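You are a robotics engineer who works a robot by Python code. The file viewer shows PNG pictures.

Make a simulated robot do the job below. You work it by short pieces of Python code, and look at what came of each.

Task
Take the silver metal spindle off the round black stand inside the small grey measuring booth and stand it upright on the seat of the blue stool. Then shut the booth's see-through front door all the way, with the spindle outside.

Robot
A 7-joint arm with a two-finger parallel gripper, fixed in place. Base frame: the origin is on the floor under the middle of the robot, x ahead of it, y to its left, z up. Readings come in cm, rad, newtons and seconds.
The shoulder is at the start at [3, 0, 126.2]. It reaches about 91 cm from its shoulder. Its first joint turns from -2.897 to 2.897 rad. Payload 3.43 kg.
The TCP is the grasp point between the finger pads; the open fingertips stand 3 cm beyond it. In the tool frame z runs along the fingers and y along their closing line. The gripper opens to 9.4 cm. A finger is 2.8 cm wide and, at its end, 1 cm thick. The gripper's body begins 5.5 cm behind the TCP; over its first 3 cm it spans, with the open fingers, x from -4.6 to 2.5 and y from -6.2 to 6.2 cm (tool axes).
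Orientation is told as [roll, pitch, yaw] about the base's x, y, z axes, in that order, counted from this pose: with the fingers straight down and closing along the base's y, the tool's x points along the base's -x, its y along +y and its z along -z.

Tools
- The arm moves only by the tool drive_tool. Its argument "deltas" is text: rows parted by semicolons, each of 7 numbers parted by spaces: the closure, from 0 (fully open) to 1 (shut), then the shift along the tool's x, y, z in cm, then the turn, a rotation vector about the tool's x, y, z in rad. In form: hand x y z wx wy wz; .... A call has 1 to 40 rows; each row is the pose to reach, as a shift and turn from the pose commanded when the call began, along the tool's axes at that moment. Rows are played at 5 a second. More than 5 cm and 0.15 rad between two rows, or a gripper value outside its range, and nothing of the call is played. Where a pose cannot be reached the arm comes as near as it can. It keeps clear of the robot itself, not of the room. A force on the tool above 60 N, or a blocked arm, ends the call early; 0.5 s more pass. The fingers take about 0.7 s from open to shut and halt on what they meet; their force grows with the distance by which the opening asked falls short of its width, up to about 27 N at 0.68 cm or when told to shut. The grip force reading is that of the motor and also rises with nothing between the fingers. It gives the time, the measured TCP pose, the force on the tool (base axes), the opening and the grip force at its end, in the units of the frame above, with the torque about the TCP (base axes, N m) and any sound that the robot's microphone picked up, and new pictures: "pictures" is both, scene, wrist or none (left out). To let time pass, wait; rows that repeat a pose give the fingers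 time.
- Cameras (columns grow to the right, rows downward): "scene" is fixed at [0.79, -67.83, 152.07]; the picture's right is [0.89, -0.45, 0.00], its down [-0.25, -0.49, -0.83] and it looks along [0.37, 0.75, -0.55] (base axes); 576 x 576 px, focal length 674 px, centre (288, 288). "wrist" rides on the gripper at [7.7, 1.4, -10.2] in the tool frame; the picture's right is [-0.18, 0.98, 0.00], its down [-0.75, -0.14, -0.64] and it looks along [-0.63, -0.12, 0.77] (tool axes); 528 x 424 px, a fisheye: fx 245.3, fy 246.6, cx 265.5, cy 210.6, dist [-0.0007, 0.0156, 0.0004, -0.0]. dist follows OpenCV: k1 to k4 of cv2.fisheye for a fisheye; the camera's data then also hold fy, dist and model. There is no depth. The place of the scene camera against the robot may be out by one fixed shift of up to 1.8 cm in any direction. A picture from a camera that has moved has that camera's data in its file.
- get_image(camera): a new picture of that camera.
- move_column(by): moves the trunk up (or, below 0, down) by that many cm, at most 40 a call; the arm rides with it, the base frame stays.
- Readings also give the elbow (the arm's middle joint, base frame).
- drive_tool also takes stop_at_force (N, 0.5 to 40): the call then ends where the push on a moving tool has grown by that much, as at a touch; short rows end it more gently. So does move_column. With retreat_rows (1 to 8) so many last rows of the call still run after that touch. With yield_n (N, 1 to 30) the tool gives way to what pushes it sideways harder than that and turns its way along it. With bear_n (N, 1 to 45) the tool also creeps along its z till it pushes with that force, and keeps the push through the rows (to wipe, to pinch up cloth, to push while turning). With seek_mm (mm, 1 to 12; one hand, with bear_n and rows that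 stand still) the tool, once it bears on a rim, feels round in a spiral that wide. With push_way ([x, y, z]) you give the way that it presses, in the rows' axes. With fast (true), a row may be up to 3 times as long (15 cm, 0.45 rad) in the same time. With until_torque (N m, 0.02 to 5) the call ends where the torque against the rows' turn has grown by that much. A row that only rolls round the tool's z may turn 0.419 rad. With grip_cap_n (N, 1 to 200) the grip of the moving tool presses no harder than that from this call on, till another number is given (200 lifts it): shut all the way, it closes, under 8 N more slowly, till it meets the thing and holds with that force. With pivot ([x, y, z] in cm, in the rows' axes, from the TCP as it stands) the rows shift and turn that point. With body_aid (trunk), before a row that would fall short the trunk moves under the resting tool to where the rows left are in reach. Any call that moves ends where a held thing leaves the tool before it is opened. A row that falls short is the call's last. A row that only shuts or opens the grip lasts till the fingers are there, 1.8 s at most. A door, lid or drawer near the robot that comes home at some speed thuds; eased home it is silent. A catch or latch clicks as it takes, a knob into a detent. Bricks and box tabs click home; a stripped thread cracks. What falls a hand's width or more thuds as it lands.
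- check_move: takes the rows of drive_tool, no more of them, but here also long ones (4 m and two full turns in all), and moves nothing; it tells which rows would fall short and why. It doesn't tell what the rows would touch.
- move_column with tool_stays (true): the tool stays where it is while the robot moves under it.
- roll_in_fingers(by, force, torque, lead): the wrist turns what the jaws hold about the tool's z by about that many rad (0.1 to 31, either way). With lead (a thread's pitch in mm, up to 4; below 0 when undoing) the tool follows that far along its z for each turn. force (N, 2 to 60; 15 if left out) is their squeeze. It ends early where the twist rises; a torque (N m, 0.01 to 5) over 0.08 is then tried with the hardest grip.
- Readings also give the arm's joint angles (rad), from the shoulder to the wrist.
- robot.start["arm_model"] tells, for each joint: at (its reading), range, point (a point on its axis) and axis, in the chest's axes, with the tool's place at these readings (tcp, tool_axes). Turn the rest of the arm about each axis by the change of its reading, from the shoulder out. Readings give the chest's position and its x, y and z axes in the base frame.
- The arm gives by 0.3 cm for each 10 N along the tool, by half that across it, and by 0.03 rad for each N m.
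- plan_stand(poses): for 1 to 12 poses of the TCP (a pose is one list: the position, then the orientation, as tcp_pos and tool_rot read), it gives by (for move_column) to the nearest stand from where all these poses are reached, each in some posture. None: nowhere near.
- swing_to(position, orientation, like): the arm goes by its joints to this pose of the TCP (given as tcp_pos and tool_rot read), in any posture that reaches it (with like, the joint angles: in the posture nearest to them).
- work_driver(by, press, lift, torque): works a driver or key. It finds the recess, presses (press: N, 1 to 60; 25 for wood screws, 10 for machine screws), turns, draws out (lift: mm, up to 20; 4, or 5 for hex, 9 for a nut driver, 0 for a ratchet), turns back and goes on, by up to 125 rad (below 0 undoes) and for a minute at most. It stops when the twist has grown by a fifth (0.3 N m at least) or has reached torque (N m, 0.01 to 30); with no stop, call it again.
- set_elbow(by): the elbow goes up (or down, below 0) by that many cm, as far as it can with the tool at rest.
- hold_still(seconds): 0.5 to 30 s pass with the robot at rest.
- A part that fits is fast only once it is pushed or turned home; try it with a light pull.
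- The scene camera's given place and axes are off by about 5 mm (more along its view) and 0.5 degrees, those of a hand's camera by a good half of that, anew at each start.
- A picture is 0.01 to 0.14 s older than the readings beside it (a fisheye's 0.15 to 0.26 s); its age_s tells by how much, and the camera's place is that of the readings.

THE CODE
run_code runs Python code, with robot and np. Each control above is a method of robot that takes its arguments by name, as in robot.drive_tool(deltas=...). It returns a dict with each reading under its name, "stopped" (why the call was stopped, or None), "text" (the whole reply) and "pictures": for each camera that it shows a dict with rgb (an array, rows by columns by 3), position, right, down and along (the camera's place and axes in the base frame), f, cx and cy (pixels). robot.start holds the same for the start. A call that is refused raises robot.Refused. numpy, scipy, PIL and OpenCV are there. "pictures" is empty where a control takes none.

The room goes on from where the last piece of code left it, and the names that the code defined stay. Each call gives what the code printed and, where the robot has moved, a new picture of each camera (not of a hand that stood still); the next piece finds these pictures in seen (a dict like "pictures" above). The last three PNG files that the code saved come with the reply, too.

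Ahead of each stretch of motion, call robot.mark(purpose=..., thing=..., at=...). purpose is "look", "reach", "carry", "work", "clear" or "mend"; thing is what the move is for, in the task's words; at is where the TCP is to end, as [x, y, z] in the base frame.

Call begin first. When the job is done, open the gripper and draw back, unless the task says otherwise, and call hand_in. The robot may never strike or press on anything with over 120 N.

Request:
begin()

```text
The code runs in /workdir/runs/start0.
t: 0.0
tcp_pos: [45.55, 8.49, 118.95]
tool_rot: [0.002, -0.001, 0.0]
contact_force: [-0.2, 0.4, 0.6]
wrist_torque: [0.0, -0.01, 0.02]
opening: 9.4
grasp_force: 0.1
joint angles: [-0.387, 0.354, -0.227, 1.955, 0.105, 0.843, 0.103]
elbow: [17.85, 5.45, 159.1]
trunk travel left (down, up): [-27.2, 31.8]
chest position: [0.02, 0.04, 126.29]
chest axes: [[1.0, 0.0004, -0.0002], [-0.0004, 1.0, 0.0], [0.0002, 0.0, 1.0]]
at 0 s; pictures: scene, wrist
```

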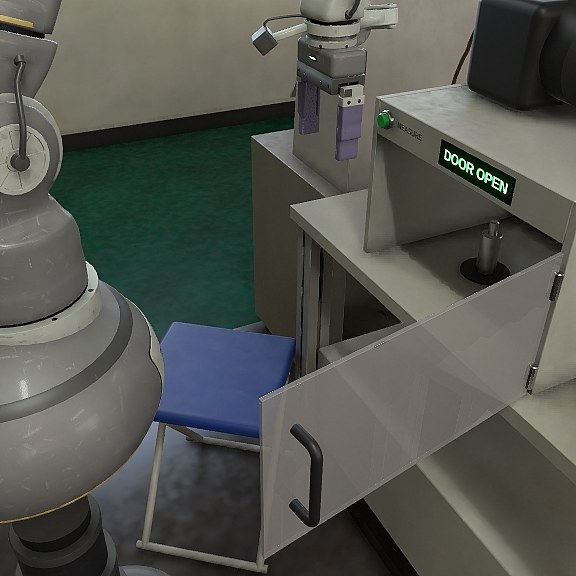

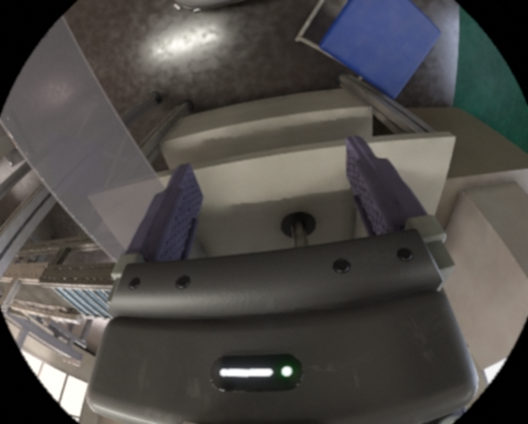

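```python
from PIL import Image
import cv2
s=robot.start
print({k:v for k,v in s.items() if k not in('pictures','text')})
for k,p in s['pictures'].items():
    print(k,{a:b for a,b in p.items() if a!='rgb'})
def save(p,name,box=None,sc=2,gam=1.0):
    a=p['rgb']
    if gam!=1: a=(255*(a/255.)**gam).astype(np.uint8)
    im=Image.fromarray(a)
    if box: im=im.crop(box)
    im=im.resize((int(im.width*sc),int(im.height*sc)),Image.BICUBIC); im.save(name)
S0=s['pictures']['scene'];W0=s['pictures']['wrist']
save(S0,'s.png',sc=2,gam=.8);save(W0,'w.png',sc=2.5,gam=.8);save(S0,'s2.png',(400,170,576,420),5,.7)
```

```text
{'stopped': None, 't': 0.0, 'tcp_pos': [45.55, 8.49, 118.95], 'tool_rot': [0.002, -0.001, 0.0], 'contact_force': [-0.2, 0.4, 0.6], 'wrist_torque': [0.0, -0.01, 0.02], 'opening': 9.4, 'grasp_force': 0.1, 'joint angles': [-0.387, 0.354, -0.227, 1.955, 0.105, 0.843, 0.103], 'elbow': [17.85, 5.45, 159.1], 'trunk travel left (down, up)': [-27.2, 31.8], 'chest position': [0.02, 0.04, 126.29], 'chest axes': [[1.0, 0.0004, -0.0002], [-0.0004, 1.0, 0.0], [0.0002, 0.0, 1.0]], 'arm_model': {'at': [-0.38694, 0.35483, -0.22707, 1.95564, 0.10507, 0.8423, 0.10315], 'range': [[-2.86234, 2.86234], [-1.46608, 2.05949], [-2.56563, 2.56563], [0.03491, 2.56563], [-2.86234, 2.86234], [-2.00713, 2.00713], [-3.00197, 3.00197]], 'point': [[2.98, 0.0, -16.54], [2.97, -0.01, 0.02], [6.49, 1.43, 10.27], [18.17, 5.28, 32.89], [28.58, 6.76, 28.52], [45.54, 8.52, 13.31], [45.55, 8.52, 6.31]], 'axis': [[0.0002, 0.0, -1.0], [-0.3774, 0.926, 0.0], [0.3215, 0.1311, 0.9378], [-0.1722, 0.9819, -0.0782], [0.7423, 0.0772, -0.6656], [-0.1034, 0.9946, 0.0001], [0.0003, 0.0001, -1.0]], 'slides': [False, False, False, False, False, False, False], 'tcp': [45.55, 8.52, -7.19], 'tool_axes': [[-1.0, -0.0004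, -0.0003], [-0.0004, 1.0, 0.0001], [0.0003, 0.0001, -1.0]]}}
scene {'position': array([  0.79, -67.83, 152.07]), 'right': array([ 0.8949, -0.4463,  0.    ]), 'down': array([-0.2461, -0.4935, -0.8342]), 'along': array([ 0.3723,  0.7466, -0.5514]), 'f': 674.4, 'cx': 288.0, 'cy': 288.0, 'age_s': 0.101}
wrist {'position': array([ 37.83,  10.11, 129.19]), 'right': array([ 1.832e-01,  9.830e-01, -5.000e-04]), 'down': array([ 0.7544, -0.1402,  0.6413]), 'along': array([ 0.6303, -0.1178, -0.7673]), 'f': 245.3, 'cx': 265.5, 'cy': 210.6, 'fy': 246.6, 'dist': array([-0.0007,  0.0156,  0.0004, -0.    ]), 'model': 'fisheye', 'age_s': 0.253}
at 0 s; pictures: s.png, w.png, s2.png
```

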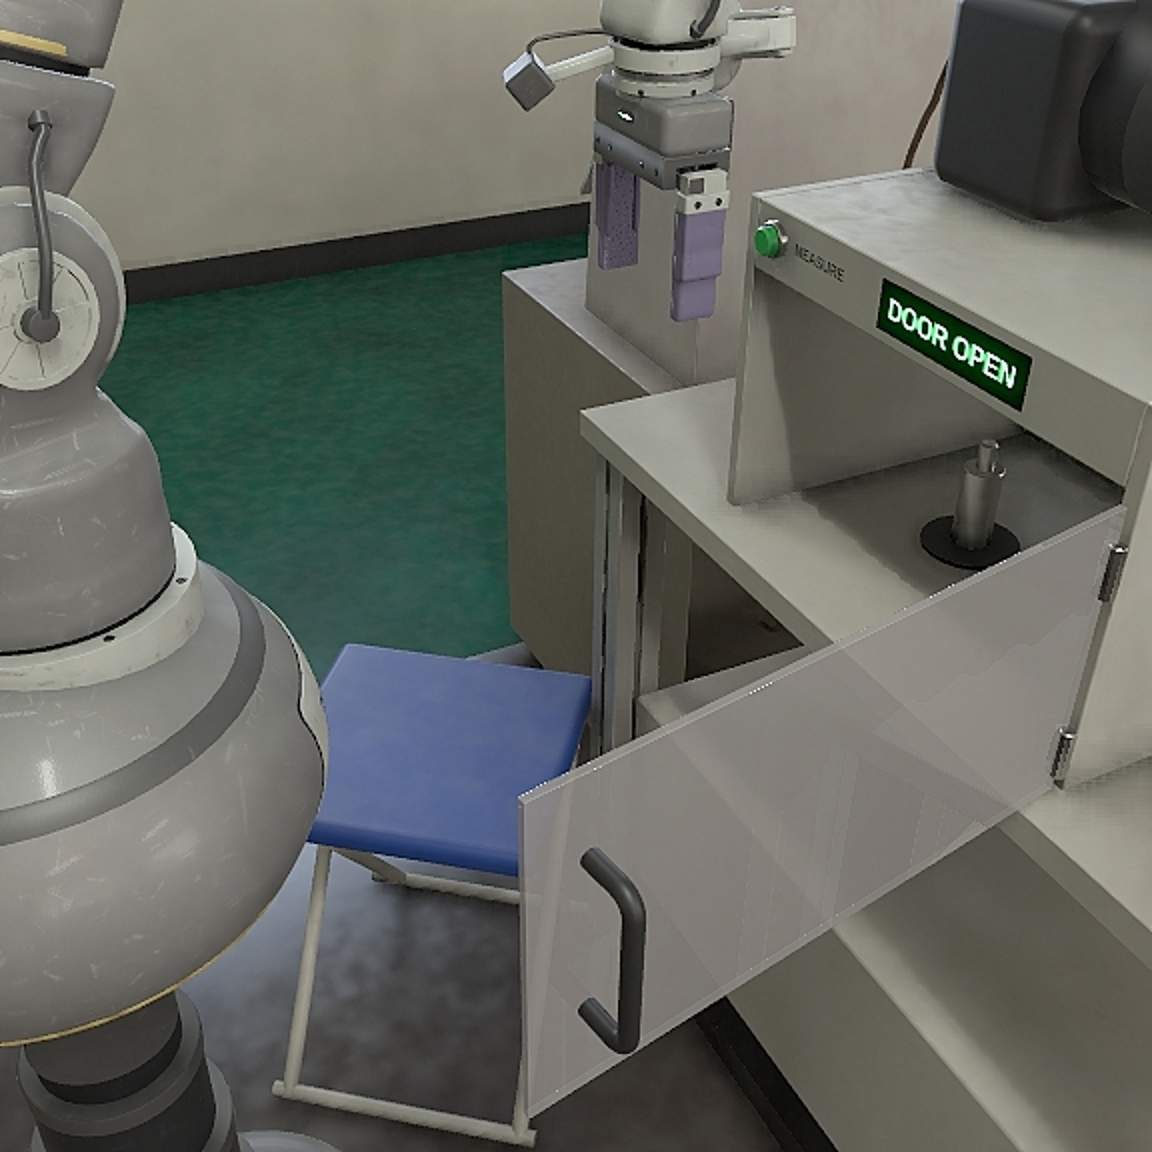

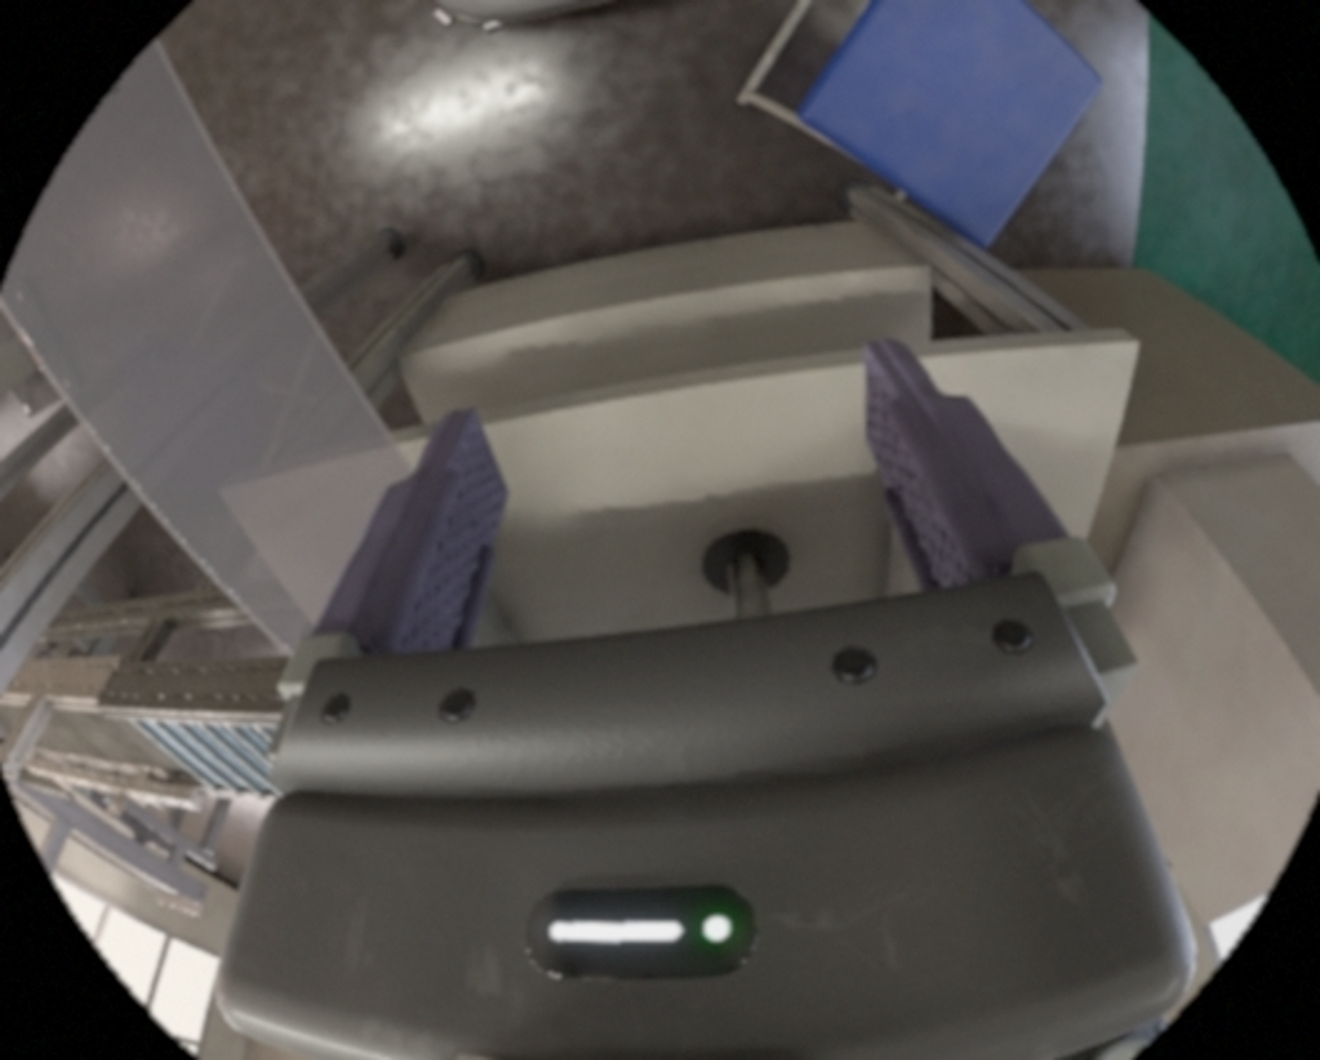

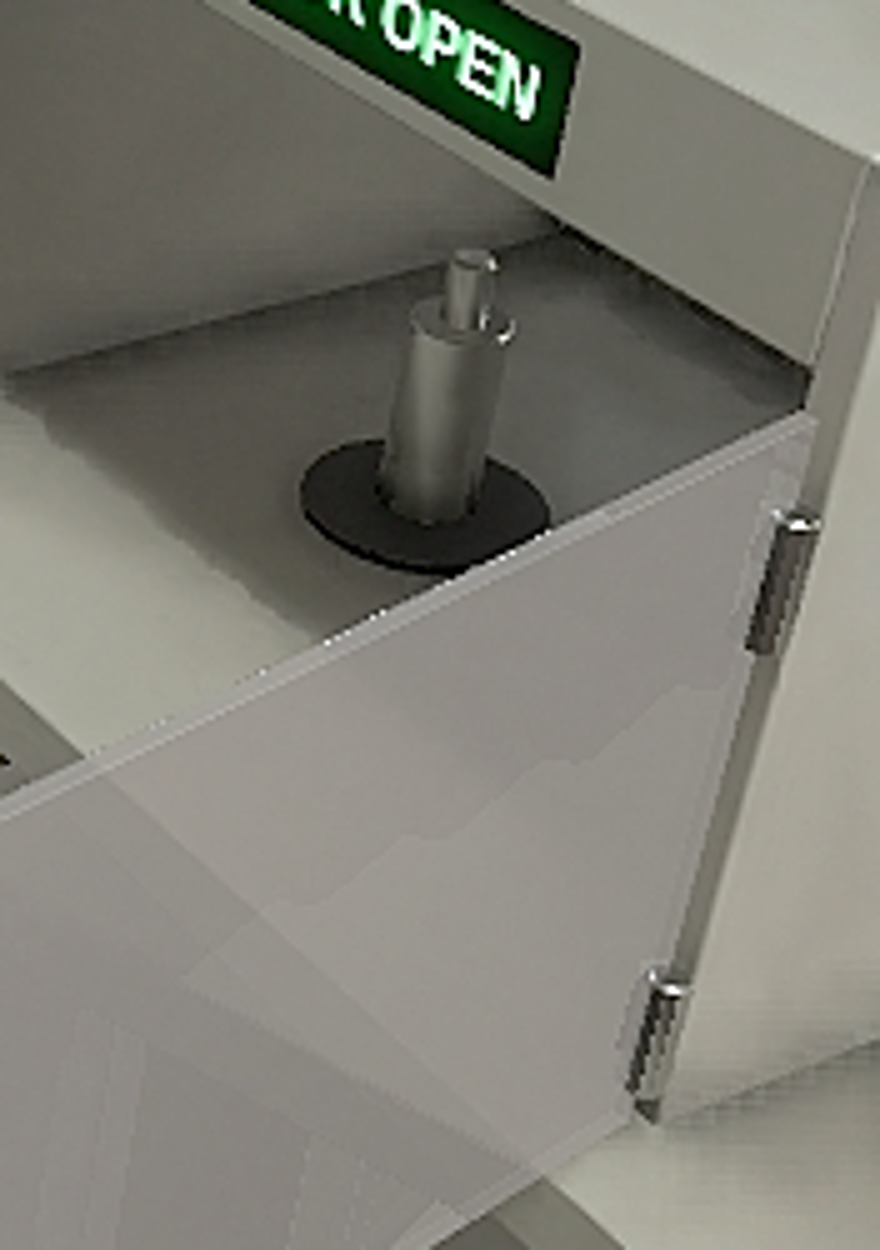

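```python
from scipy.spatial.transform import Rotation as Rot
np.set_printoptions(precision=2,suppress=True,linewidth=150)
def ray(p,u,v):
    if p.get('model')=='fisheye':
        x=(u-p['cx'])/p['f'];y=(v-p['cy'])/p['fy'];td=np.hypot(x,y);t=td;k=p['dist']
        for i in range(30): t=td/(1+k[0]*t**2+k[1]*t**4+k[2]*t**6+k[3]*t**8)
        c=np.array([x/td*np.sin(t),y/td*np.sin(t),np.cos(t)])
    else: c=np.array([(u-p['cx'])/p['f'],(v-p['cy'])/p['f'],1])
    d=c[0]*np.array(p['right'])+c[1]*np.array(p['down'])+c[2]*np.array(p['along'])
    return np.array(p['position'],float),d/np.linalg.norm(d)
def proj(p,X):
    d=np.array(X,float)-p['position'];c=np.array([d@p['right'],d@p['down'],d@p['along']])
    if p.get('model')=='fisheye':
        r=np.hypot(c[0],c[1]);t=np.arctan2(r,c[2]);k=p['dist'];td=t*(1+k[0]*t**2+k[1]*t**4+k[2]*t**6+k[3]*t**8)
        return np.array([p['cx']+p['f']*td*c[0]/r,p['cy']+p['fy']*td*c[1]/r])
    return np.array([p['cx']+p['f']*c[0]/c[2],p['cy']+p['f']*c[1]/c[2]])
def tri(*rs):
    A=np.zeros((3,3));b=np.zeros(3)
    for o,d in rs:
        M=np.eye(3)-np.outer(d,d);A+=M;b+=M@o
    X=np.linalg.solve(A,b)
    return X,np.array([np.linalg.norm(np.cross(X-o,d)) for o,d in rs])
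def hit(r,ax,val):
    o,d=r;return o+d*(val-o[ax])/d[ax]
for n,a,b in [('stand',(970,542),(746,562)),('tablecorner',(581,411),(1138,342)),('stoolA',(346,644),(1101,80)),('stoolB',(592,677),(985,247)),('foot',(533,1138),(742,98)),('boothLfoot',(733,503),(890,487))]:
    print(n,*tri(ray(S0,a[0]/2,a[1]/2),ray(W0,b[0]/2.5,b[1]/2.5)))
for X in ([45.55,8.49-5.2,115.95],[45.55,8.49+5.2,115.95],[37.83,10.11,129.19]): print(proj(S0,X)*2,proj(W0,X)*2.5)
```

```text
stand [80.05 10.45 85.76] [0.48 0.48]
tablecorner [59.27 48.24 87.3 ] [0. 0.]
stoolA [37.14 70.99 48.59] [0.31 0.31]
stoolB [62.56 51.83 47.82] [0.14 0.14]
foot [40.74 24.61  2.54] [0.2 0.2]
boothLfoot [65.28 23.03 89.93] [3.19 3.19]
[701.06 335.63] [466.87 462.41]
[626.85 283.74] [861.05 399.27]
code2:16: RuntimeWarning: invalid value encountered in scalar divide
  return np.array([p['cx']+p['f']*td*c[0]/r,p['cy']+p['fy']*td*c[1]/r])
[549.89 121.72] [nan nan]
at 0 s; pictures: none, as the robot has not moved
```

```python
def avg(cam,n=5):
    ps=[robot.get_image(camera=cam) for i in range(n)]
    ps=[p['pictures'][cam] if 'pictures' in p else p for p in ps]
    q=dict(ps[-1]);q['rgb']=np.mean([p['rgb'] for p in ps],0).round().astype(np.uint8);return q
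save(S0,'a.png',(240,0,420,180),6,.8)
save(S0,'b.png',(240,360,360,576),6,.8)
save(W0,'c.png',(130,110,450,270),4,.7)
```

```text
at 0 s; pictures: a.png, b.png, c.png
```

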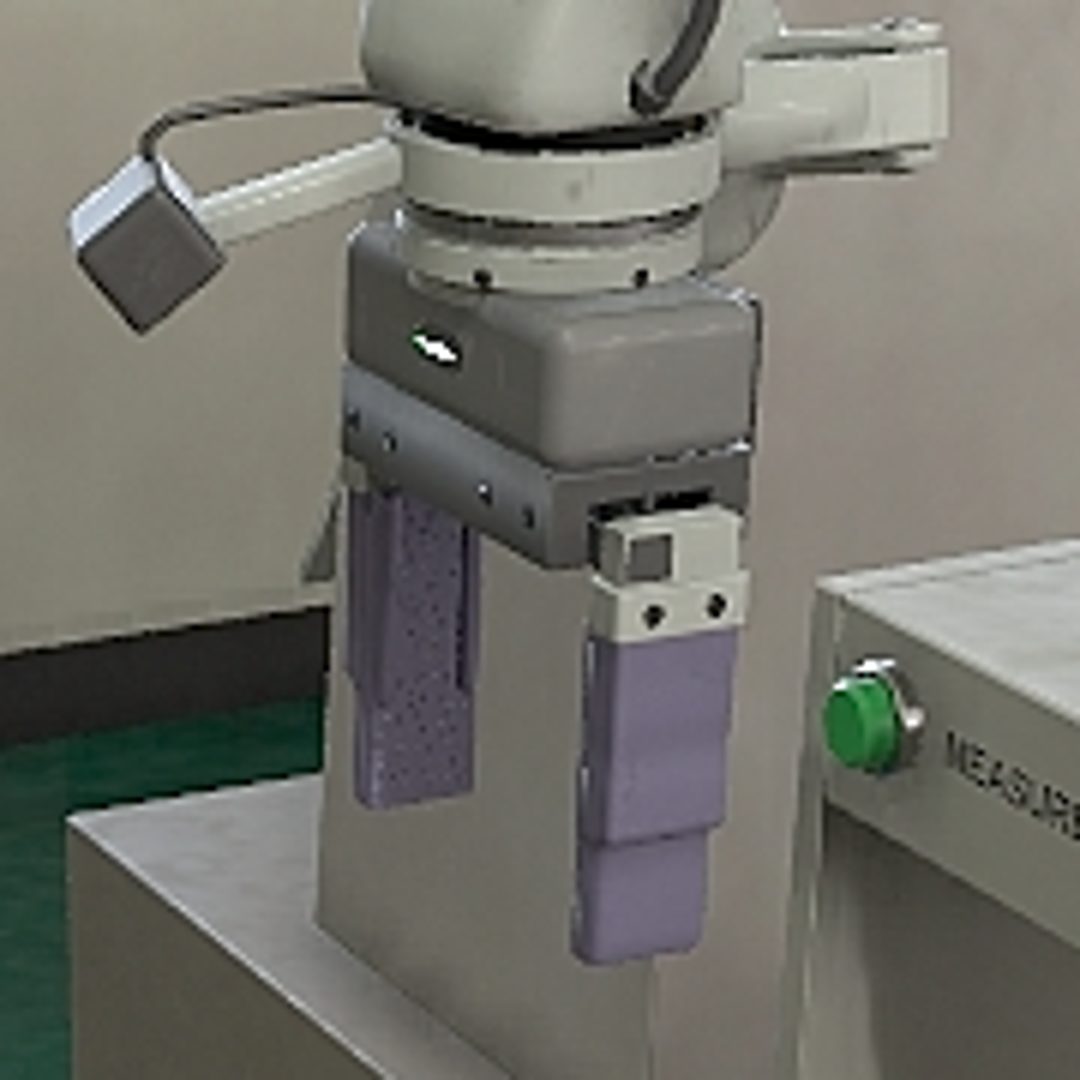

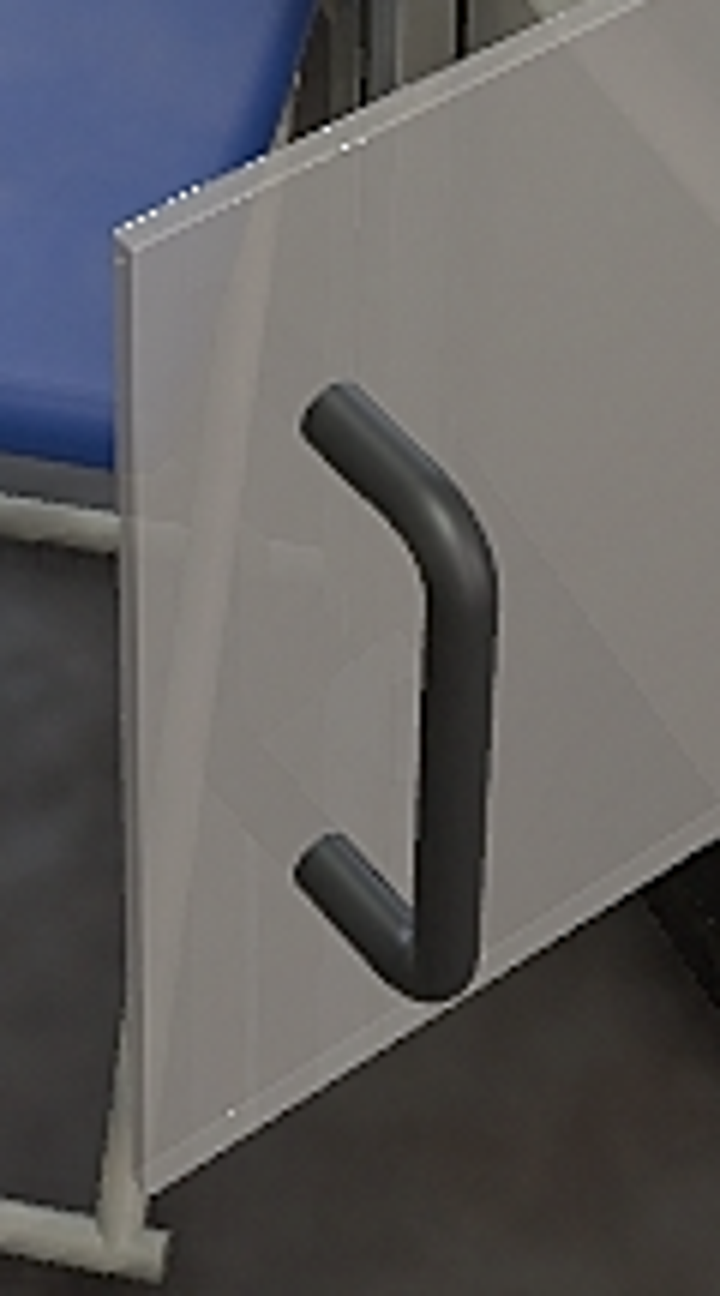

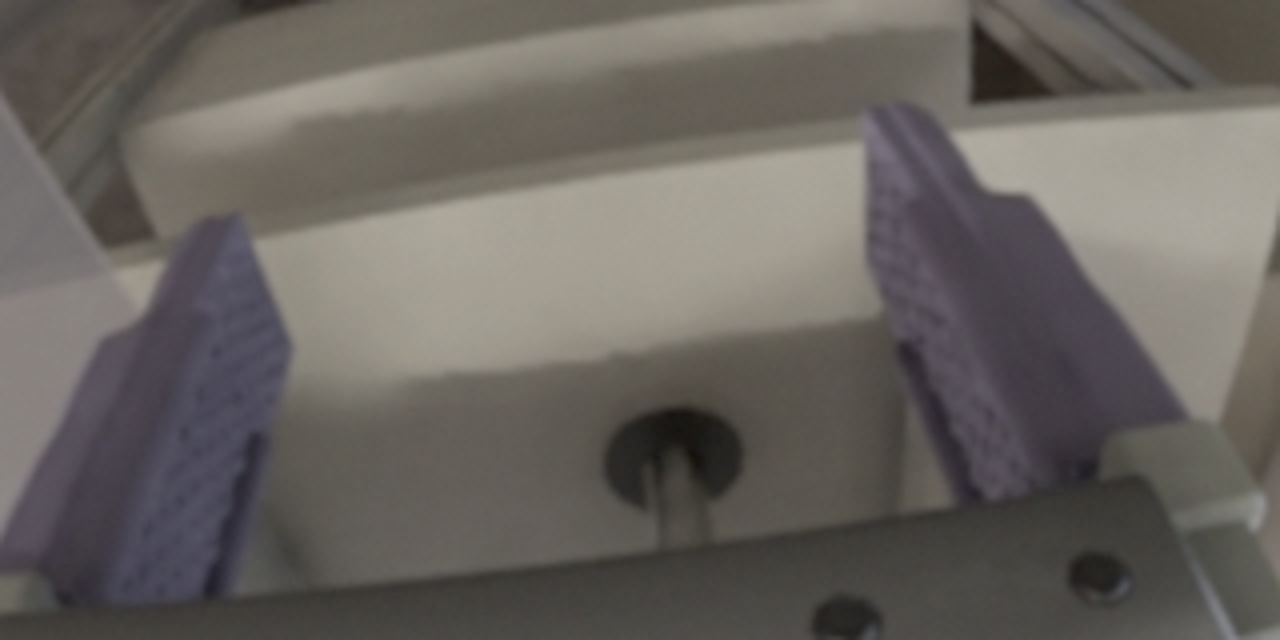

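```python
for u,v,y in [(238,215,-4.75),(292,345,-4.75),(864,115,4.75),(868,265,4.75)]:
    print(hit(ray(W0,130+u/4-.5,110+v/4-.5),1,8.49+y)-np.array(s['tcp_pos']))
for (u,v),X in [((310.3,133.4),[45.55,8.49+4.75,115.95]),((347.3,159.7),[45.55,8.49-5.75,115.95]),((240+183/6,285/6),[37.83,10.11,129.19])]:
    o,d=ray(S0,u,v);X=np.array(X);e=X-o-d*((X-o)@d);print(e,d)
# screws + led
for a,b in [((528,517),(337,708)),((485,491),(458,705)),((390,441),(853,664)),((353,420),(1012,635)),((418,339),(717,928))]:
    X,e=tri(ray(S0,240+a[0]/6,a[1]/6),ray(W0,b[0]/2.5-.5,b[1]/2.5-.5));print(X-np.array(s['tcp_pos']),e)
```

```text
[-1.22 -4.75 -3.66]
[ 1.56 -4.75 -3.74]
[-2.39  4.75 -1.04]
[-0.2   4.75 -0.9 ]
[ 0.39 -0.74 -1.25] [ 0.45  0.82 -0.35]
[ 0.41 -0.81 -1.13] [ 0.49  0.78 -0.38]
[ 0.33 -0.57 -1.54] [ 0.41  0.88 -0.24]
[-2.85 -3.    7.27] [0.43 0.43]
[-2.96 -1.32  7.38] [0.44 0.44]
[-3.27  2.41  7.56] [0.41 0.41]
[-3.49  3.75  7.71] [0.4 0.4]
[-3.08  1.24  9.75] [0.57 0.57]
at 0 s; pictures: none, as the robot has not moved
```

```python
R0=np.diag([-1.,1,-1])
def Rof(r): return Rot.from_euler('xyz',r).as_matrix()@R0
def rpy(R): return Rot.from_matrix(R@R0.T).as_euler('xyz')
dS=np.array([.4,-.77,-1.2]); dWt=R0.T@np.array([.3,-.42,-.3])
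def cS(p): q=dict(p);q['position']=p['position']+dS;return q
def cW(p,R): q=dict(p);q['position']=p['position']+R@dWt;return q
S=cS(S0);W=cW(W0,R0)
for a,b in [((528,517),(337,708)),((485,491),(458,705)),((390,441),(853,664)),((353,420),(1012,635)),((418,339),(717,928))]:
    X,e=tri(ray(S,240+a[0]/6,a[1]/6),ray(W,b[0]/2.5-.5,b[1]/2.5-.5));print(X-np.array(s['tcp_pos']),e)
for n,a,b in [('stand',(970,541),(746,562)),('tablecorner',(581,411),(1138,342)),('stoolA',(346,644),(1101,80)),('stoolB',(592,677),(985,247)),('foot',(533,1138),(742,98))]:
    print(n,*tri(ray(S,a[0]/2,a[1]/2),ray(W,b[0]/2.5-.5,b[1]/2.5-.5)))
for zt in (85,86):
  print('zt',zt)
  for n,a in [('tablecorner',(581,411)),('tableedge',(835,643)),('tableedge2',(1152,935)),('Lfoot out',(728,501)),('Lfoot in',(738,505)),('Lback',(1026,433)),('Rfoot',(1063,790)),('Rside',(1152,756)),('door bottom hinge',(1052,789)),('door bottom free',(529,1119))]:
    print(n,hit(ray(S,a[0]/2,a[1]/2),2,zt))
  for n,b in [('tc',(1138,342)),('te',(700,385)),('tc2',(220,490)),('door b',(160,45)),('door b2',(400,450))]:
    print(n,hit(ray(W,b[0]/2.5,b[1]/2.5),2,zt))
```

```text
[-2.29 -3.84  6.38] [0.09 0.09]
[-2.34 -2.06  6.44] [0.11 0.11]
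[-2.4   2.15  6.45] [0.08 0.08]
[-2.43  3.87  6.48] [0.09 0.09]
[-2.49  0.71  8.93] [0.12 0.12]
stand [80.83  9.95 84.54] [0.33 0.33]
tablecorner [60.52 49.37 85.06] [0.09 0.09]
stoolA [37.51 71.16 46.91] [0.01 0.01]
stoolB [63.29 52.   45.84] [0.28 0.28]
foot [40.97 24.01  1.23] [0.42 0.42]
zt 85
tablecorner [60.66 49.45 85.  ]
tableedge [60.29  2.11 85.  ]
tableedge2 [ 59.87 -32.43  85.  ]
Lfoot out [64.69 25.8  85.  ]
Lfoot in [65.15 24.72 85.  ]
Lback [100.35  23.89  85.  ]
Rfoot [ 64.42 -19.74  85.  ]
Rside [ 72.91 -19.88  85.  ]
door bottom hinge [ 63.79 -19.31  85.  ]
door bottom free [ 19.16 -26.77  85.  ]
tc [60.59 49.65 85.  ]
te [60.37  8.46 85.  ]
tc2 [ 60.52 -42.81  85.  ]
door b [ 20.15 -26.21  85.  ]
door b2 [ 61.07 -18.75  85.  ]
zt 86
tablecorner [59.76 47.66 86.  ]
tableedge [59.39  1.04 86.  ]
tableedge2 [ 58.98 -32.98  86.  ]
Lfoot out [63.72 24.37 86.  ]
Lfoot in [64.17 23.3  86.  ]
Lback [98.85 22.48 86.  ]
Rfoot [ 63.46 -20.48  86.  ]
Rside [ 71.82 -20.62  86.  ]
door bottom hinge [ 62.84 -20.06  86.  ]
door bottom free [ 18.89 -27.4   86.  ]
tc [60.08 48.74 86.  ]
te [59.86  8.48 86.  ]
tc2 [ 60.01 -41.61  86.  ]
door b [ 20.56 -25.39  86.  ]
door b2 [ 60.55 -18.1   86.  ]
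at 0 s; pictures: none, as the robot has not moved
```

```python
for n,a in [('topL',(753,194)),('lintelL',(757,272)),('lintelR',(1124,488)),('topR',(1148,403)),('doortop hinge',(1124,508)),('hinge top',(1119,548)),('hinge bot',(1058,777)),('button',(779,236))]:
    print(n,hit(ray(S,a[0]/2,a[1]/2),0,64.5),hit(ray(S,a[0]/2,a[1]/2),0,63.8))
f=lambda u,v:ray(S,400+u/5,170+v/5)
for z in (85.3,85.6,86):
  print(z,[hit(f(*a),2,z) for a in [(425,503),(300,495),(550,515),(428,524)]], hit(ray(W,130+675/4-.5,110+458/4-.5),2,z))
c=hit(f(430,500),2,85.6)
def onvert(r,c):
    o,d=r;t=((c-o)[:2]@d[:2])/(d[:2]@d[:2]);return o+d*t
for a in [(380,490),(480,505),(412,318),(516,326),(464,322),(474,260),(449,260),(499,263)]: print(a,onvert(f(*a),c))
g=lambda u,v:ray(S,240+u/6,360+v/6)
b=hit(g(148,1195),2,85.5);print('door free',b,onvert(g(133,250),b))
print('door top W',hit(ray(W,0,300/2.5),2,111),hit(ray(W,285/2.5,660/2.5),2,111))
for n,a in [('A',(346,644)),('B',(592,677)),('front',(314,822)),('front2',(518,852)),('side',(570,765))]: print(n,hit(ray(S,a[0]/2,a[1]/2),2,46))
for n,a in [('A',(1101,80)),('B',(985,247)),('C',(803,113)),('e1',(872,0)),('e2',(1027,0))]: print(n,hit(ray(W,a[0]/2.5,a[1]/2.5),2,46))
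```

```text
topL [ 64.5   25.08 115.21] [ 63.8   24.04 115.6 ]
lintelL [ 64.5   23.61 108.88] [ 63.8   22.59 109.34]
lintelR [ 64.5  -18.3  109.03] [ 63.8  -18.85 109.49]
topR [ 64.5  -18.44 114.95] [ 63.8  -19.   115.35]
doortop hinge [ 64.5  -18.67 107.78] [ 63.8  -19.22 108.25]
hinge top [ 64.5  -19.07 105.03] [ 63.8  -19.61 105.54]
hinge bot [ 64.5  -18.99  85.6 ] [ 63.8  -19.54  86.32]
button [ 64.5   20.83 112.92] [ 63.8   19.85 113.34]
85.3 [array([80.39,  9.23, 85.3 ]), array([76.64, 11.72, 85.3 ]), array([83.93,  6.55, 85.3 ]), array([79.54,  8.05, 85.3 ])] [79.57 10.09 85.3 ]
85.6 [array([80.03,  8.88, 85.6 ]), array([76.3 , 11.36, 85.6 ]), array([83.55,  6.2 , 85.6 ]), array([79.18,  7.7 , 85.6 ])] [79.29 10.09 85.6 ]
86 [array([79.55,  8.4 , 86.  ]), array([75.84, 10.87, 86.  ]), array([83.04,  5.74, 86.  ]), array([78.7 ,  7.23, 86.  ])] [78.91 10.08 86.  ]
(380, 490) [79.05 10.22 85.68]
(480, 505) [81.54  7.68 85.76]
(412, 318) [79.07 10.2  92.87]
(516, 326) [81.54  7.68 93.19]
(464, 322) [80.33  8.96 93.02]
(474, 260) [80.29  9.   95.47]
(449, 260) [79.71  9.59 95.33]
(499, 263) [80.88  8.39 95.51]
door free [ 19.06 -27.05  85.5 ] [ 19.26 -27.14 108.71]
door top W [ 34.81 -19.37 111.  ] [ 58.51 -15.83 111.  ]
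A [37.82 72.38 46.  ]
B [63.46 51.73 46.  ]
front [24.08 42.19 46.  ]
front2 [42.36 27.95 46.  ]
side [53.58 38.02 46.  ]
A [37.68 72.06 46.  ]
B [63.19 52.25 46.  ]
C [42.75 26.71 46.  ]
e1 [28.19 37.61 46.  ]
e2 [27.29 59.9  46.  ]
at 0 s; pictures: none, as the robot has not moved
```

```python
from scipy.optimize import least_squares
from scipy.spatial.transform import Slerp
from scipy.interpolate import CubicSpline, PchipInterpolator
am=s['arm_model']
def fk(q,cz=126.29):
    R=np.eye(3);t=np.zeros(3);pts=[];axs=[]
    for i in range(7):
        p=np.array(am['point'][i]);a=np.array(am['axis'][i]);a=a/np.linalg.norm(a)
        pts.append(R@p+t);axs.append(R@a)
        Ri=Rot.from_rotvec(a*(q[i]-am['at'][i])).as_matrix()
        t=t+R@(p-Ri@p);R=R@Ri
    o=np.array([0,0,cz])
    return R@np.array(am['tcp'])+t+o,R@np.array(am['tool_axes']).T,np.array(pts)+o,np.array(axs)
def ik(P,R,q0,cz):
    lo,hi=np.array(am['range']).T
    def f(q):
        p,r,_,_=fk(q,cz);return np.r_[p-P,30*Rot.from_matrix(r@R.T).as_rotvec(),.05*(q-q0)]
    r=least_squares(f,np.clip(q0,lo+1e-3,hi-1e-3),bounds=(lo,hi));return r.x,np.linalg.norm(r.fun[:6])
q0=np.array(am['at']);PT=-np.radians(60)
for dz in (0,-15,-20,-25):
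  for P,r in [([80,9.5,91],[0,PT,.1]),([55,15,93],[0,PT,.3]),([40.3,49.5,51.5],[0,PT,.9])]:
    q,e=ik(np.array(P),Rof(r),q0,126.29+dz);_,_,pts,axs=fk(q,126.29+dz)
    print(dz,P,q,round(e,2),'elbow',pts[3],'fore',np.degrees(np.arcsin(-axs[4][2])).round())
print(robot.plan_stand(poses=[[80,9.5,91,0,PT,.1],[55,15,93,0,PT,.3],[40.3,49.5,51,0,PT,.9]])['text'])
for a in [(163,375),(0,372)]:
    o,d=ray(S,*a);X=onvert((o,d),np.zeros(3));print(X,np.hypot(*X[:2]))
```

```text
0 [80, 9.5, 91] [-0.2   1.49 -0.14  1.01  0.01 -0.4   0.15] 0.0 elbow [ 38.92   6.8  125.62] fore 52.0
0 [55, 15, 93] [-0.38  1.18 -0.11  2.04 -0.02 -1.12  0.11] 0.0 elbow [ 35.69  12.53 136.86] fore 83.0
0 [40.3, 49.5, 51.5] [-0.93  2.06  0.    0.84  0.04 -0.67 -0.01] 11.54 elbow [ 21.07  24.4  105.91] fore 76.0
-15 [80, 9.5, 91] [-0.19  1.13 -0.1   1.28 -0.02 -0.31  0.13] 0.0 elbow [ 36.93   6.11 123.5 ] fore 47.0
-15 [55, 15, 93] [-0.37  0.74 -0.11  2.24 -0.06 -0.89  0.1 ] 0.0 elbow [ 28.56   9.46 135.7 ] fore 80.0
-15 [40.3, 49.5, 51.5] [-0.95  1.99 -0.02  0.89  0.06 -0.78  0.01] 0.0 elbow [21.54 25.79 93.17] fore 75.0
-20 [80, 9.5, 91] [-0.18  1.03 -0.09  1.31 -0.03 -0.24  0.11] 0.0 elbow [ 35.61   5.64 121.86] fore 44.0
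-20 [55, 15, 93] [-0.37  0.59 -0.11  2.27 -0.07 -0.77  0.1 ] 0.0 elbow [ 25.     8.07 134.4 ] fore 73.0
-20 [40.3, 49.5, 51.5] [-0.94  1.81 -0.01  1.15  0.04 -0.87 -0.  ] 0.0 elbow [23.38 27.82 94.12] fore 80.0
-25 [80, 9.5, 91] [-0.17  0.94 -0.07  1.32 -0.02 -0.17  0.09] 0.0 elbow [ 34.16   5.15 119.75] fore 40.0
-25 [55, 15, 93] [-0.37  0.46 -0.11  2.27 -0.09 -0.63  0.1 ] 0.0 elbow [ 21.16   6.59 132.37] fore 66.0
-25 [40.3, 49.5, 51.5] [-0.93  1.65  0.    1.35  0.04 -0.91 -0.01] 0.0 elbow [24.42 28.86 94.52] fore 82.0
by: -20.0
[16.01 -3.65 94.97] 16.41898256174973
[-1.98 -0.09 99.61] 1.981769636780386
at 0 s; pictures: scene, wrist
```

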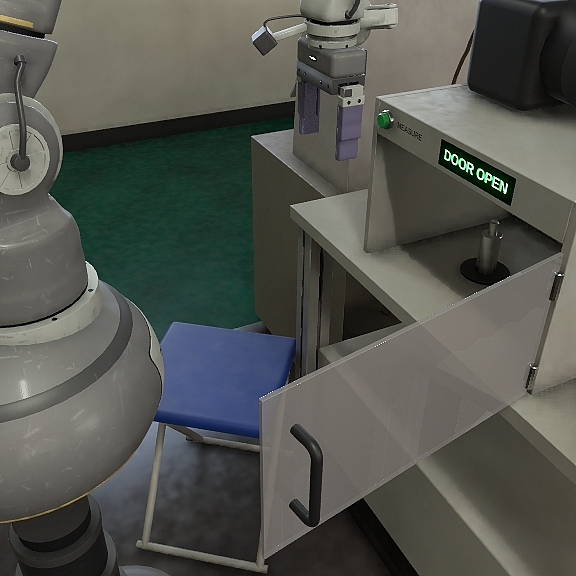

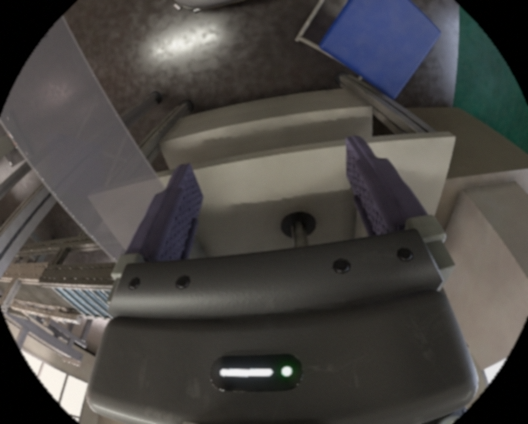

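```python
last=dict(s)
def cur(): return np.array(last['tcp_pos'],float),Rof(last['tool_rot'])
def rows(poses,g,base=None):
    P0,Rb=base or cur();out=[]
    gs=np.broadcast_to(g,(len(poses),))
    for (P,R),gg in zip(poses,gs):
        d=Rb.T@(np.array(P)-P0);w=Rot.from_matrix(Rb.T@R).as_rotvec()
        out.append(' '.join('%.4f'%x for x in [gg,*d,*w]))
    return '; '.join(out)
def path(wps,step=3.,rstep=.1,start=None,nmin=3):
    # wps: [x,y,z,r,p,y]; smooth, eased
    A=np.array([start if start is not None else list(last['tcp_pos'])+list(last['tool_rot'])]+[list(w) for w in wps],float)
    seg=np.maximum(np.linalg.norm(np.diff(A[:,:3],axis=0),axis=1)/step,np.linalg.norm(np.diff(A[:,3:],axis=0),axis=1)/rstep)
    T=np.r_[0,np.cumsum(seg)];f=PchipInterpolator(T,A)
    n=max(nmin,int(np.ceil(T[-1]))+2)
    v=np.minimum(1,np.minimum(np.arange(1,n+1),np.arange(n,0,-1))/3.);u=np.cumsum(v)/v.sum()*T[-1]
    return [(a[:3],Rof(a[3:])) for a in f(u)]
def upd(r):
    global last;last=r;print(r['text']);return r
def drive(poses,g,base=None,**k): return upd(robot.drive_tool(deltas=rows(poses,g,base),**k))
robot.mark(purpose='reach',thing='silver metal spindle',at=[80,9.5,91])
upd(robot.move_column(by=-22))
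ps=path([[63,9.3,93,0,PT,0]])
c=robot.check_move(deltas=rows(ps,0));print(c['text'])
```

```text
t: 3.3
tcp_pos: [45.65, 8.54, 96.96]
tool_rot: [0.002, -0.001, 0.002]
contact_force: [0.2, 0.9, 0.0]
wrist_torque: [0.0, -0.01, -0.02]
opening: 9.4
grasp_force: 0.1
joint angles: [-0.386, 0.354, -0.225, 1.957, 0.103, 0.843, 0.105]
elbow: [18.43, 5.04, 137.35]
trunk travel left (down, up): [-5.2, 53.8]
chest position: [-0.02, -0.01, 104.26]
chest axes: [[1.0, 0.0, -0.0002], [0.0, 1.0, 0.0], [0.0002, 0.0, 1.0]]
every row is in reach
at 3 s; pictures: scene, wrist
```

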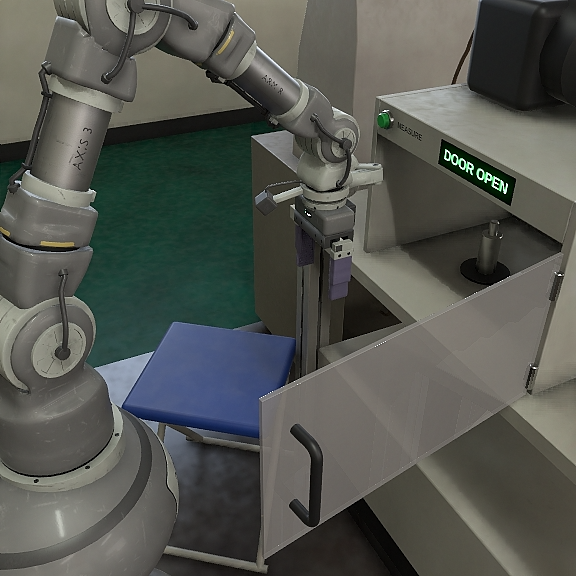

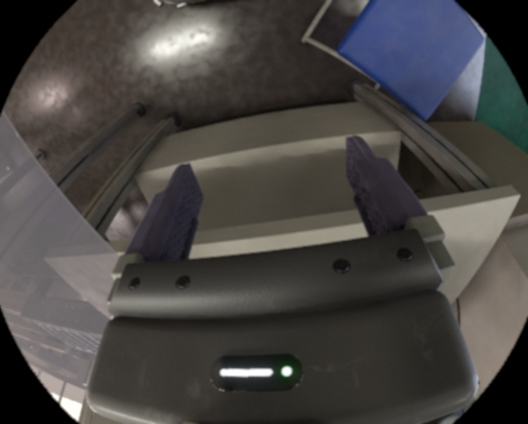

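```python
S1=cS(seen['scene']);W1=cW(seen['wrist'],cur()[1])
save(S1,'a.png',(240,80,400,310),5.5,.8)
for a in [(948,50),(948,138),(935,22),(935,160),(870,60),(870,140)]:
    print(a,hit(ray(S,240+a[0]/6,a[1]/6),1,8.5-.8)-s['tcp_pos'])
```

```text
(948, 50) [ 9.52 -0.79 14.07]
(948, 138) [ 9.72 -0.79 12.26]
(935, 22) [ 9.12 -0.79 14.67]
(935, 160) [ 9.42 -0.79 11.83]
(870, 60) [ 7.53 -0.79 14.04]
(870, 140) [ 7.69 -0.79 12.41]
at 3 s; pictures: a.png
```

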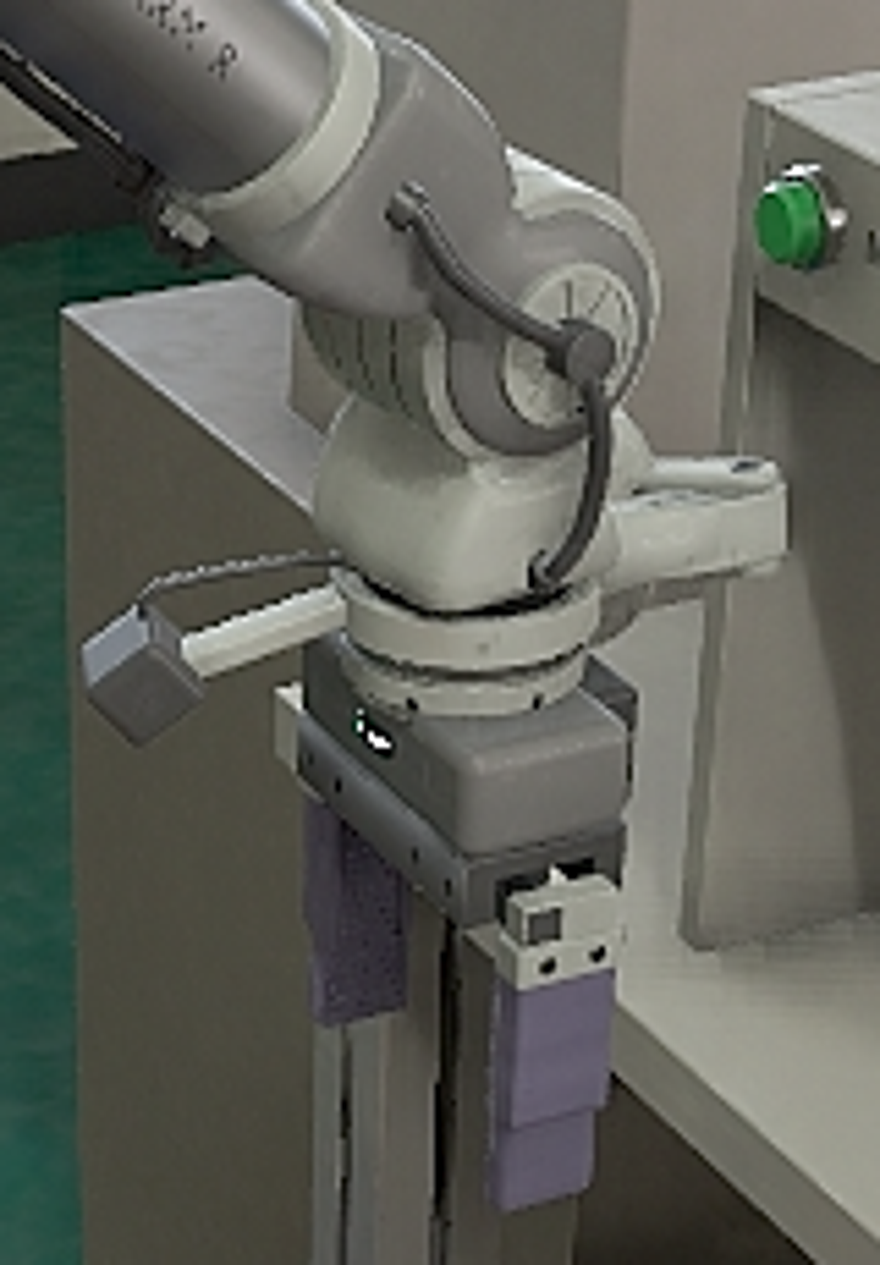

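```python
ps=path([[67,9.3,91.5,0,PT,0]])
drive(ps,0)
```

```text
t: 6.2
tcp_pos: [66.93, 9.18, 91.53]
tool_rot: [-0.007, -1.042, 0.003]
contact_force: [-0.2, 0.4, 0.8]
wrist_torque: [-0.01, -0.01, -0.02]
opening: 9.4
grasp_force: 0.1
joint angles: [-0.463, 0.754, -0.34, 1.89, 0.138, -0.485, 0.182]
elbow: [28.27, 11.12, 128.41]
joints allow a turn about the tool's z of: [5.236, -5.411]
trunk travel left (down, up): [-5.2, 53.8]
chest position: [-0.0, -0.01, 104.26]
chest axes: [[1.0, 0.0, -0.0004], [0.0, 1.0, -0.0001], [0.0004, 0.0001, 1.0]]
at 6 s; pictures: scene, wrist
```

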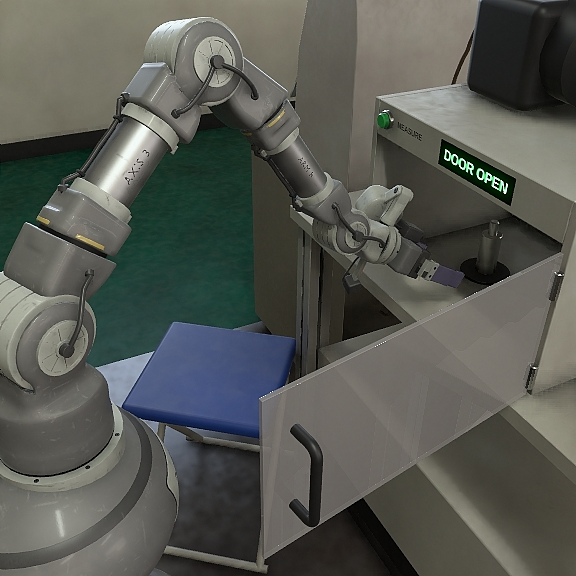

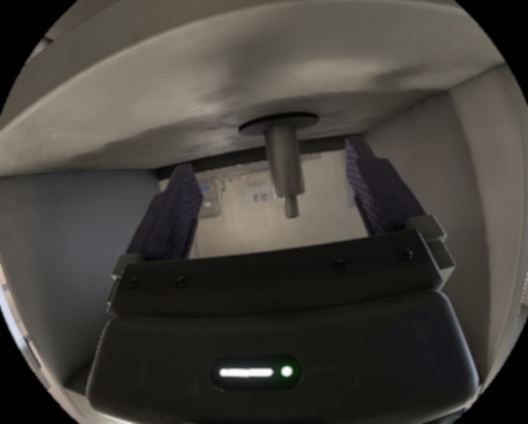

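```python
S2=cS(seen['scene']);W2=cW(seen['wrist'],cur()[1])
save(W2,'a.png',(220,95,340,235),8,.7);save(S2,'b.png',(320,160,540,320),5,.7)
print(W2['position'])
```

```text
[54.57 10.36 90.06]
at 6 s; pictures: a.png, b.png
```

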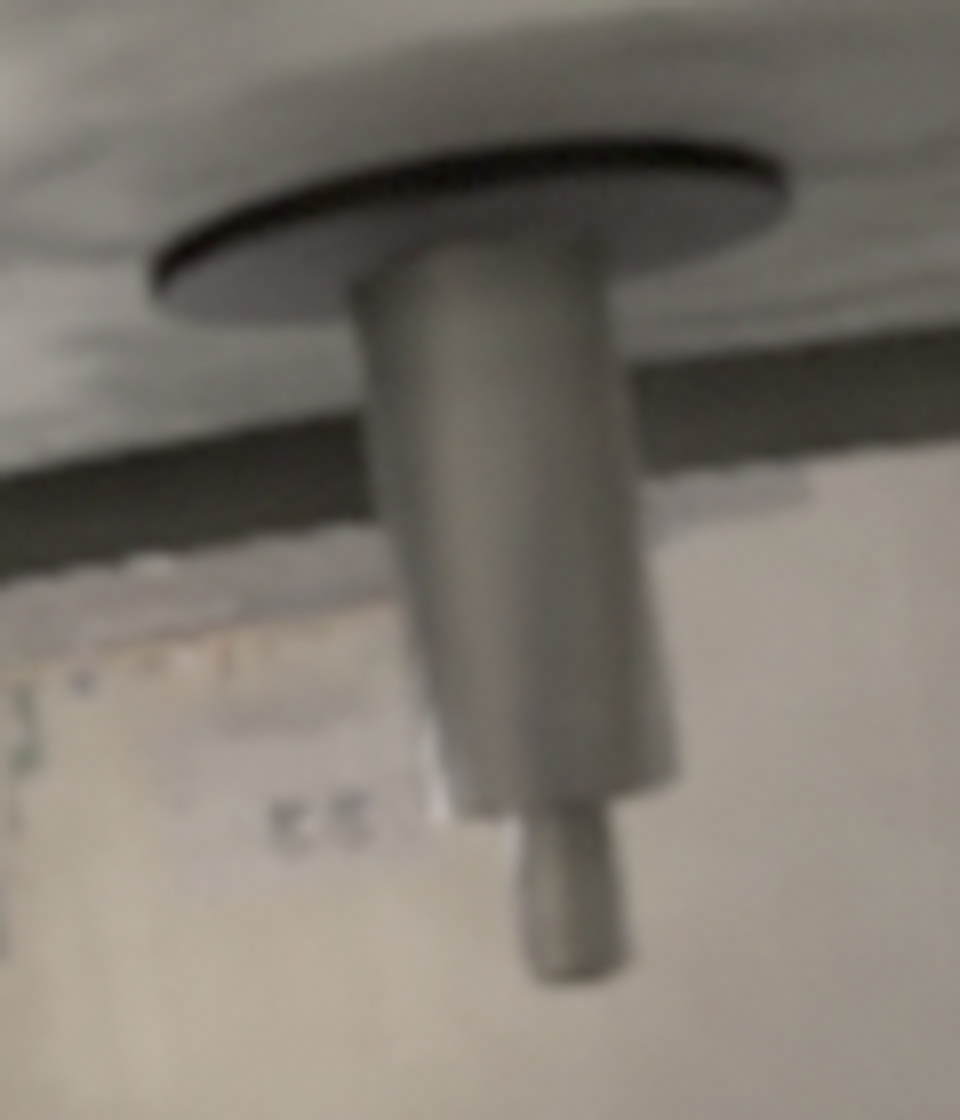

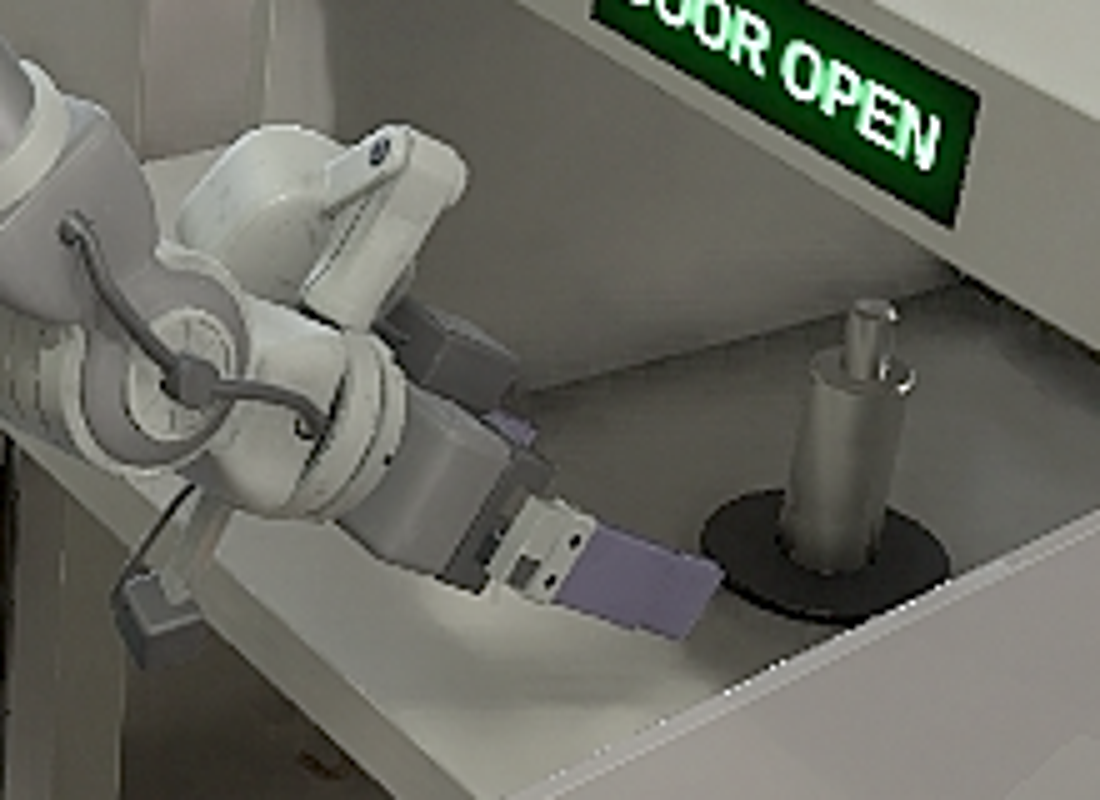

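```python
w=lambda u,v:ray(W2,220+u/8-.5,95+v/8-.5)
h=lambda u,v:ray(S2,320+u/5,160+v/5)
print('tip',*tri(w(576,965),h(874,310)));print('shoulder',*tri(w(556,795),h(864,372)));print('base',*tri(w(478,268),h(830,548)))
print('base,w-w',*tri(w(478,268),ray(W,130+675/4-.5,110+460/4-.5)))
P,R=cur()
def intool(r,P,R): return R.T@(r[0]-P),R.T@r[1]
P0=np.array(s['tcp_pos'])
a0=lambda u,v:intool(ray(S,240+u/6,v/6),P0,R0)
print('screw',*tri(a0(900,24),intool(h(379,150),P,R)))
print('finger tip corners',[(proj(S2,P+R@np.array([x,-5.75,3]))-[320,160])*5 for x in (-1.4,1.4)])
for y in (8.5,9.2,10): print('bracket',hit(h(400,126),1,y),hit(h(440,145),1,y))
for y in (9.5,10.5): print('cam',hit(h(145,670),1,y))
print('wrist',hit(h(280,128),1,13))
```

```text
tip [80.98  9.8  95.09] [0.16 0.16]
shoulder [81.02  9.8  92.69] [0.25 0.25]
base [81.06  9.82 85.4 ] [0.34 0.34]
base,w-w [79.05 10.05 86.02] [0.01 0.01]
screw [ -8.43  -0.35 -14.69] [0.11 0.11]
finger tip corners [array([729.15, 556.31]), array([685.22, 627.43])]
bracket [ 58.77   8.5  107.12] [ 60.36   8.5  106.16]
bracket [ 59.3    9.2  106.73] [ 60.9    9.2  105.75]
bracket [ 59.89  10.   106.27] [ 61.51  10.   105.29]
cam [51.38  9.5  88.69]
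cam [52.03 10.5  87.89]
wrist [ 57.47  13.   105.46]
at 6 s; pictures: none, as the robot has not moved
```

```python
robot.mark(purpose='reach',thing='silver metal spindle',at=[80.5,9.8,90.5])
ps=path([[72,9.6,90.8,0,PT,0],[80.5,9.8,90.5,0,PT,0]],step=2)
drive(ps,0,base=(np.array([67,9.25,91.5]),Rof([0,PT,0])),stop_at_force=8)
```

```text
t: 12.3
tcp_pos: [80.54, 9.73, 90.55]
tool_rot: [-0.007, -1.043, 0.003]
contact_force: [-0.3, 0.1, 0.1]
wrist_torque: [0.02, 0.03, -0.01]
opening: 9.4
grasp_force: 0.0
joint angles: [-0.335, 1.037, -0.302, 1.281, 0.126, -0.175, 0.187]
elbow: [34.88, 9.81, 119.5]
joints allow a turn about the tool's z of: [5.411, -5.76]
trunk travel left (down, up): [-5.2, 53.8]
chest position: [-0.01, -0.01, 104.26]
chest axes: [[1.0, 0.0, -0.0003], [0.0, 1.0, -0.0001], [0.0003, 0.0001, 1.0]]
at 12 s; pictures: scene, wrist
```

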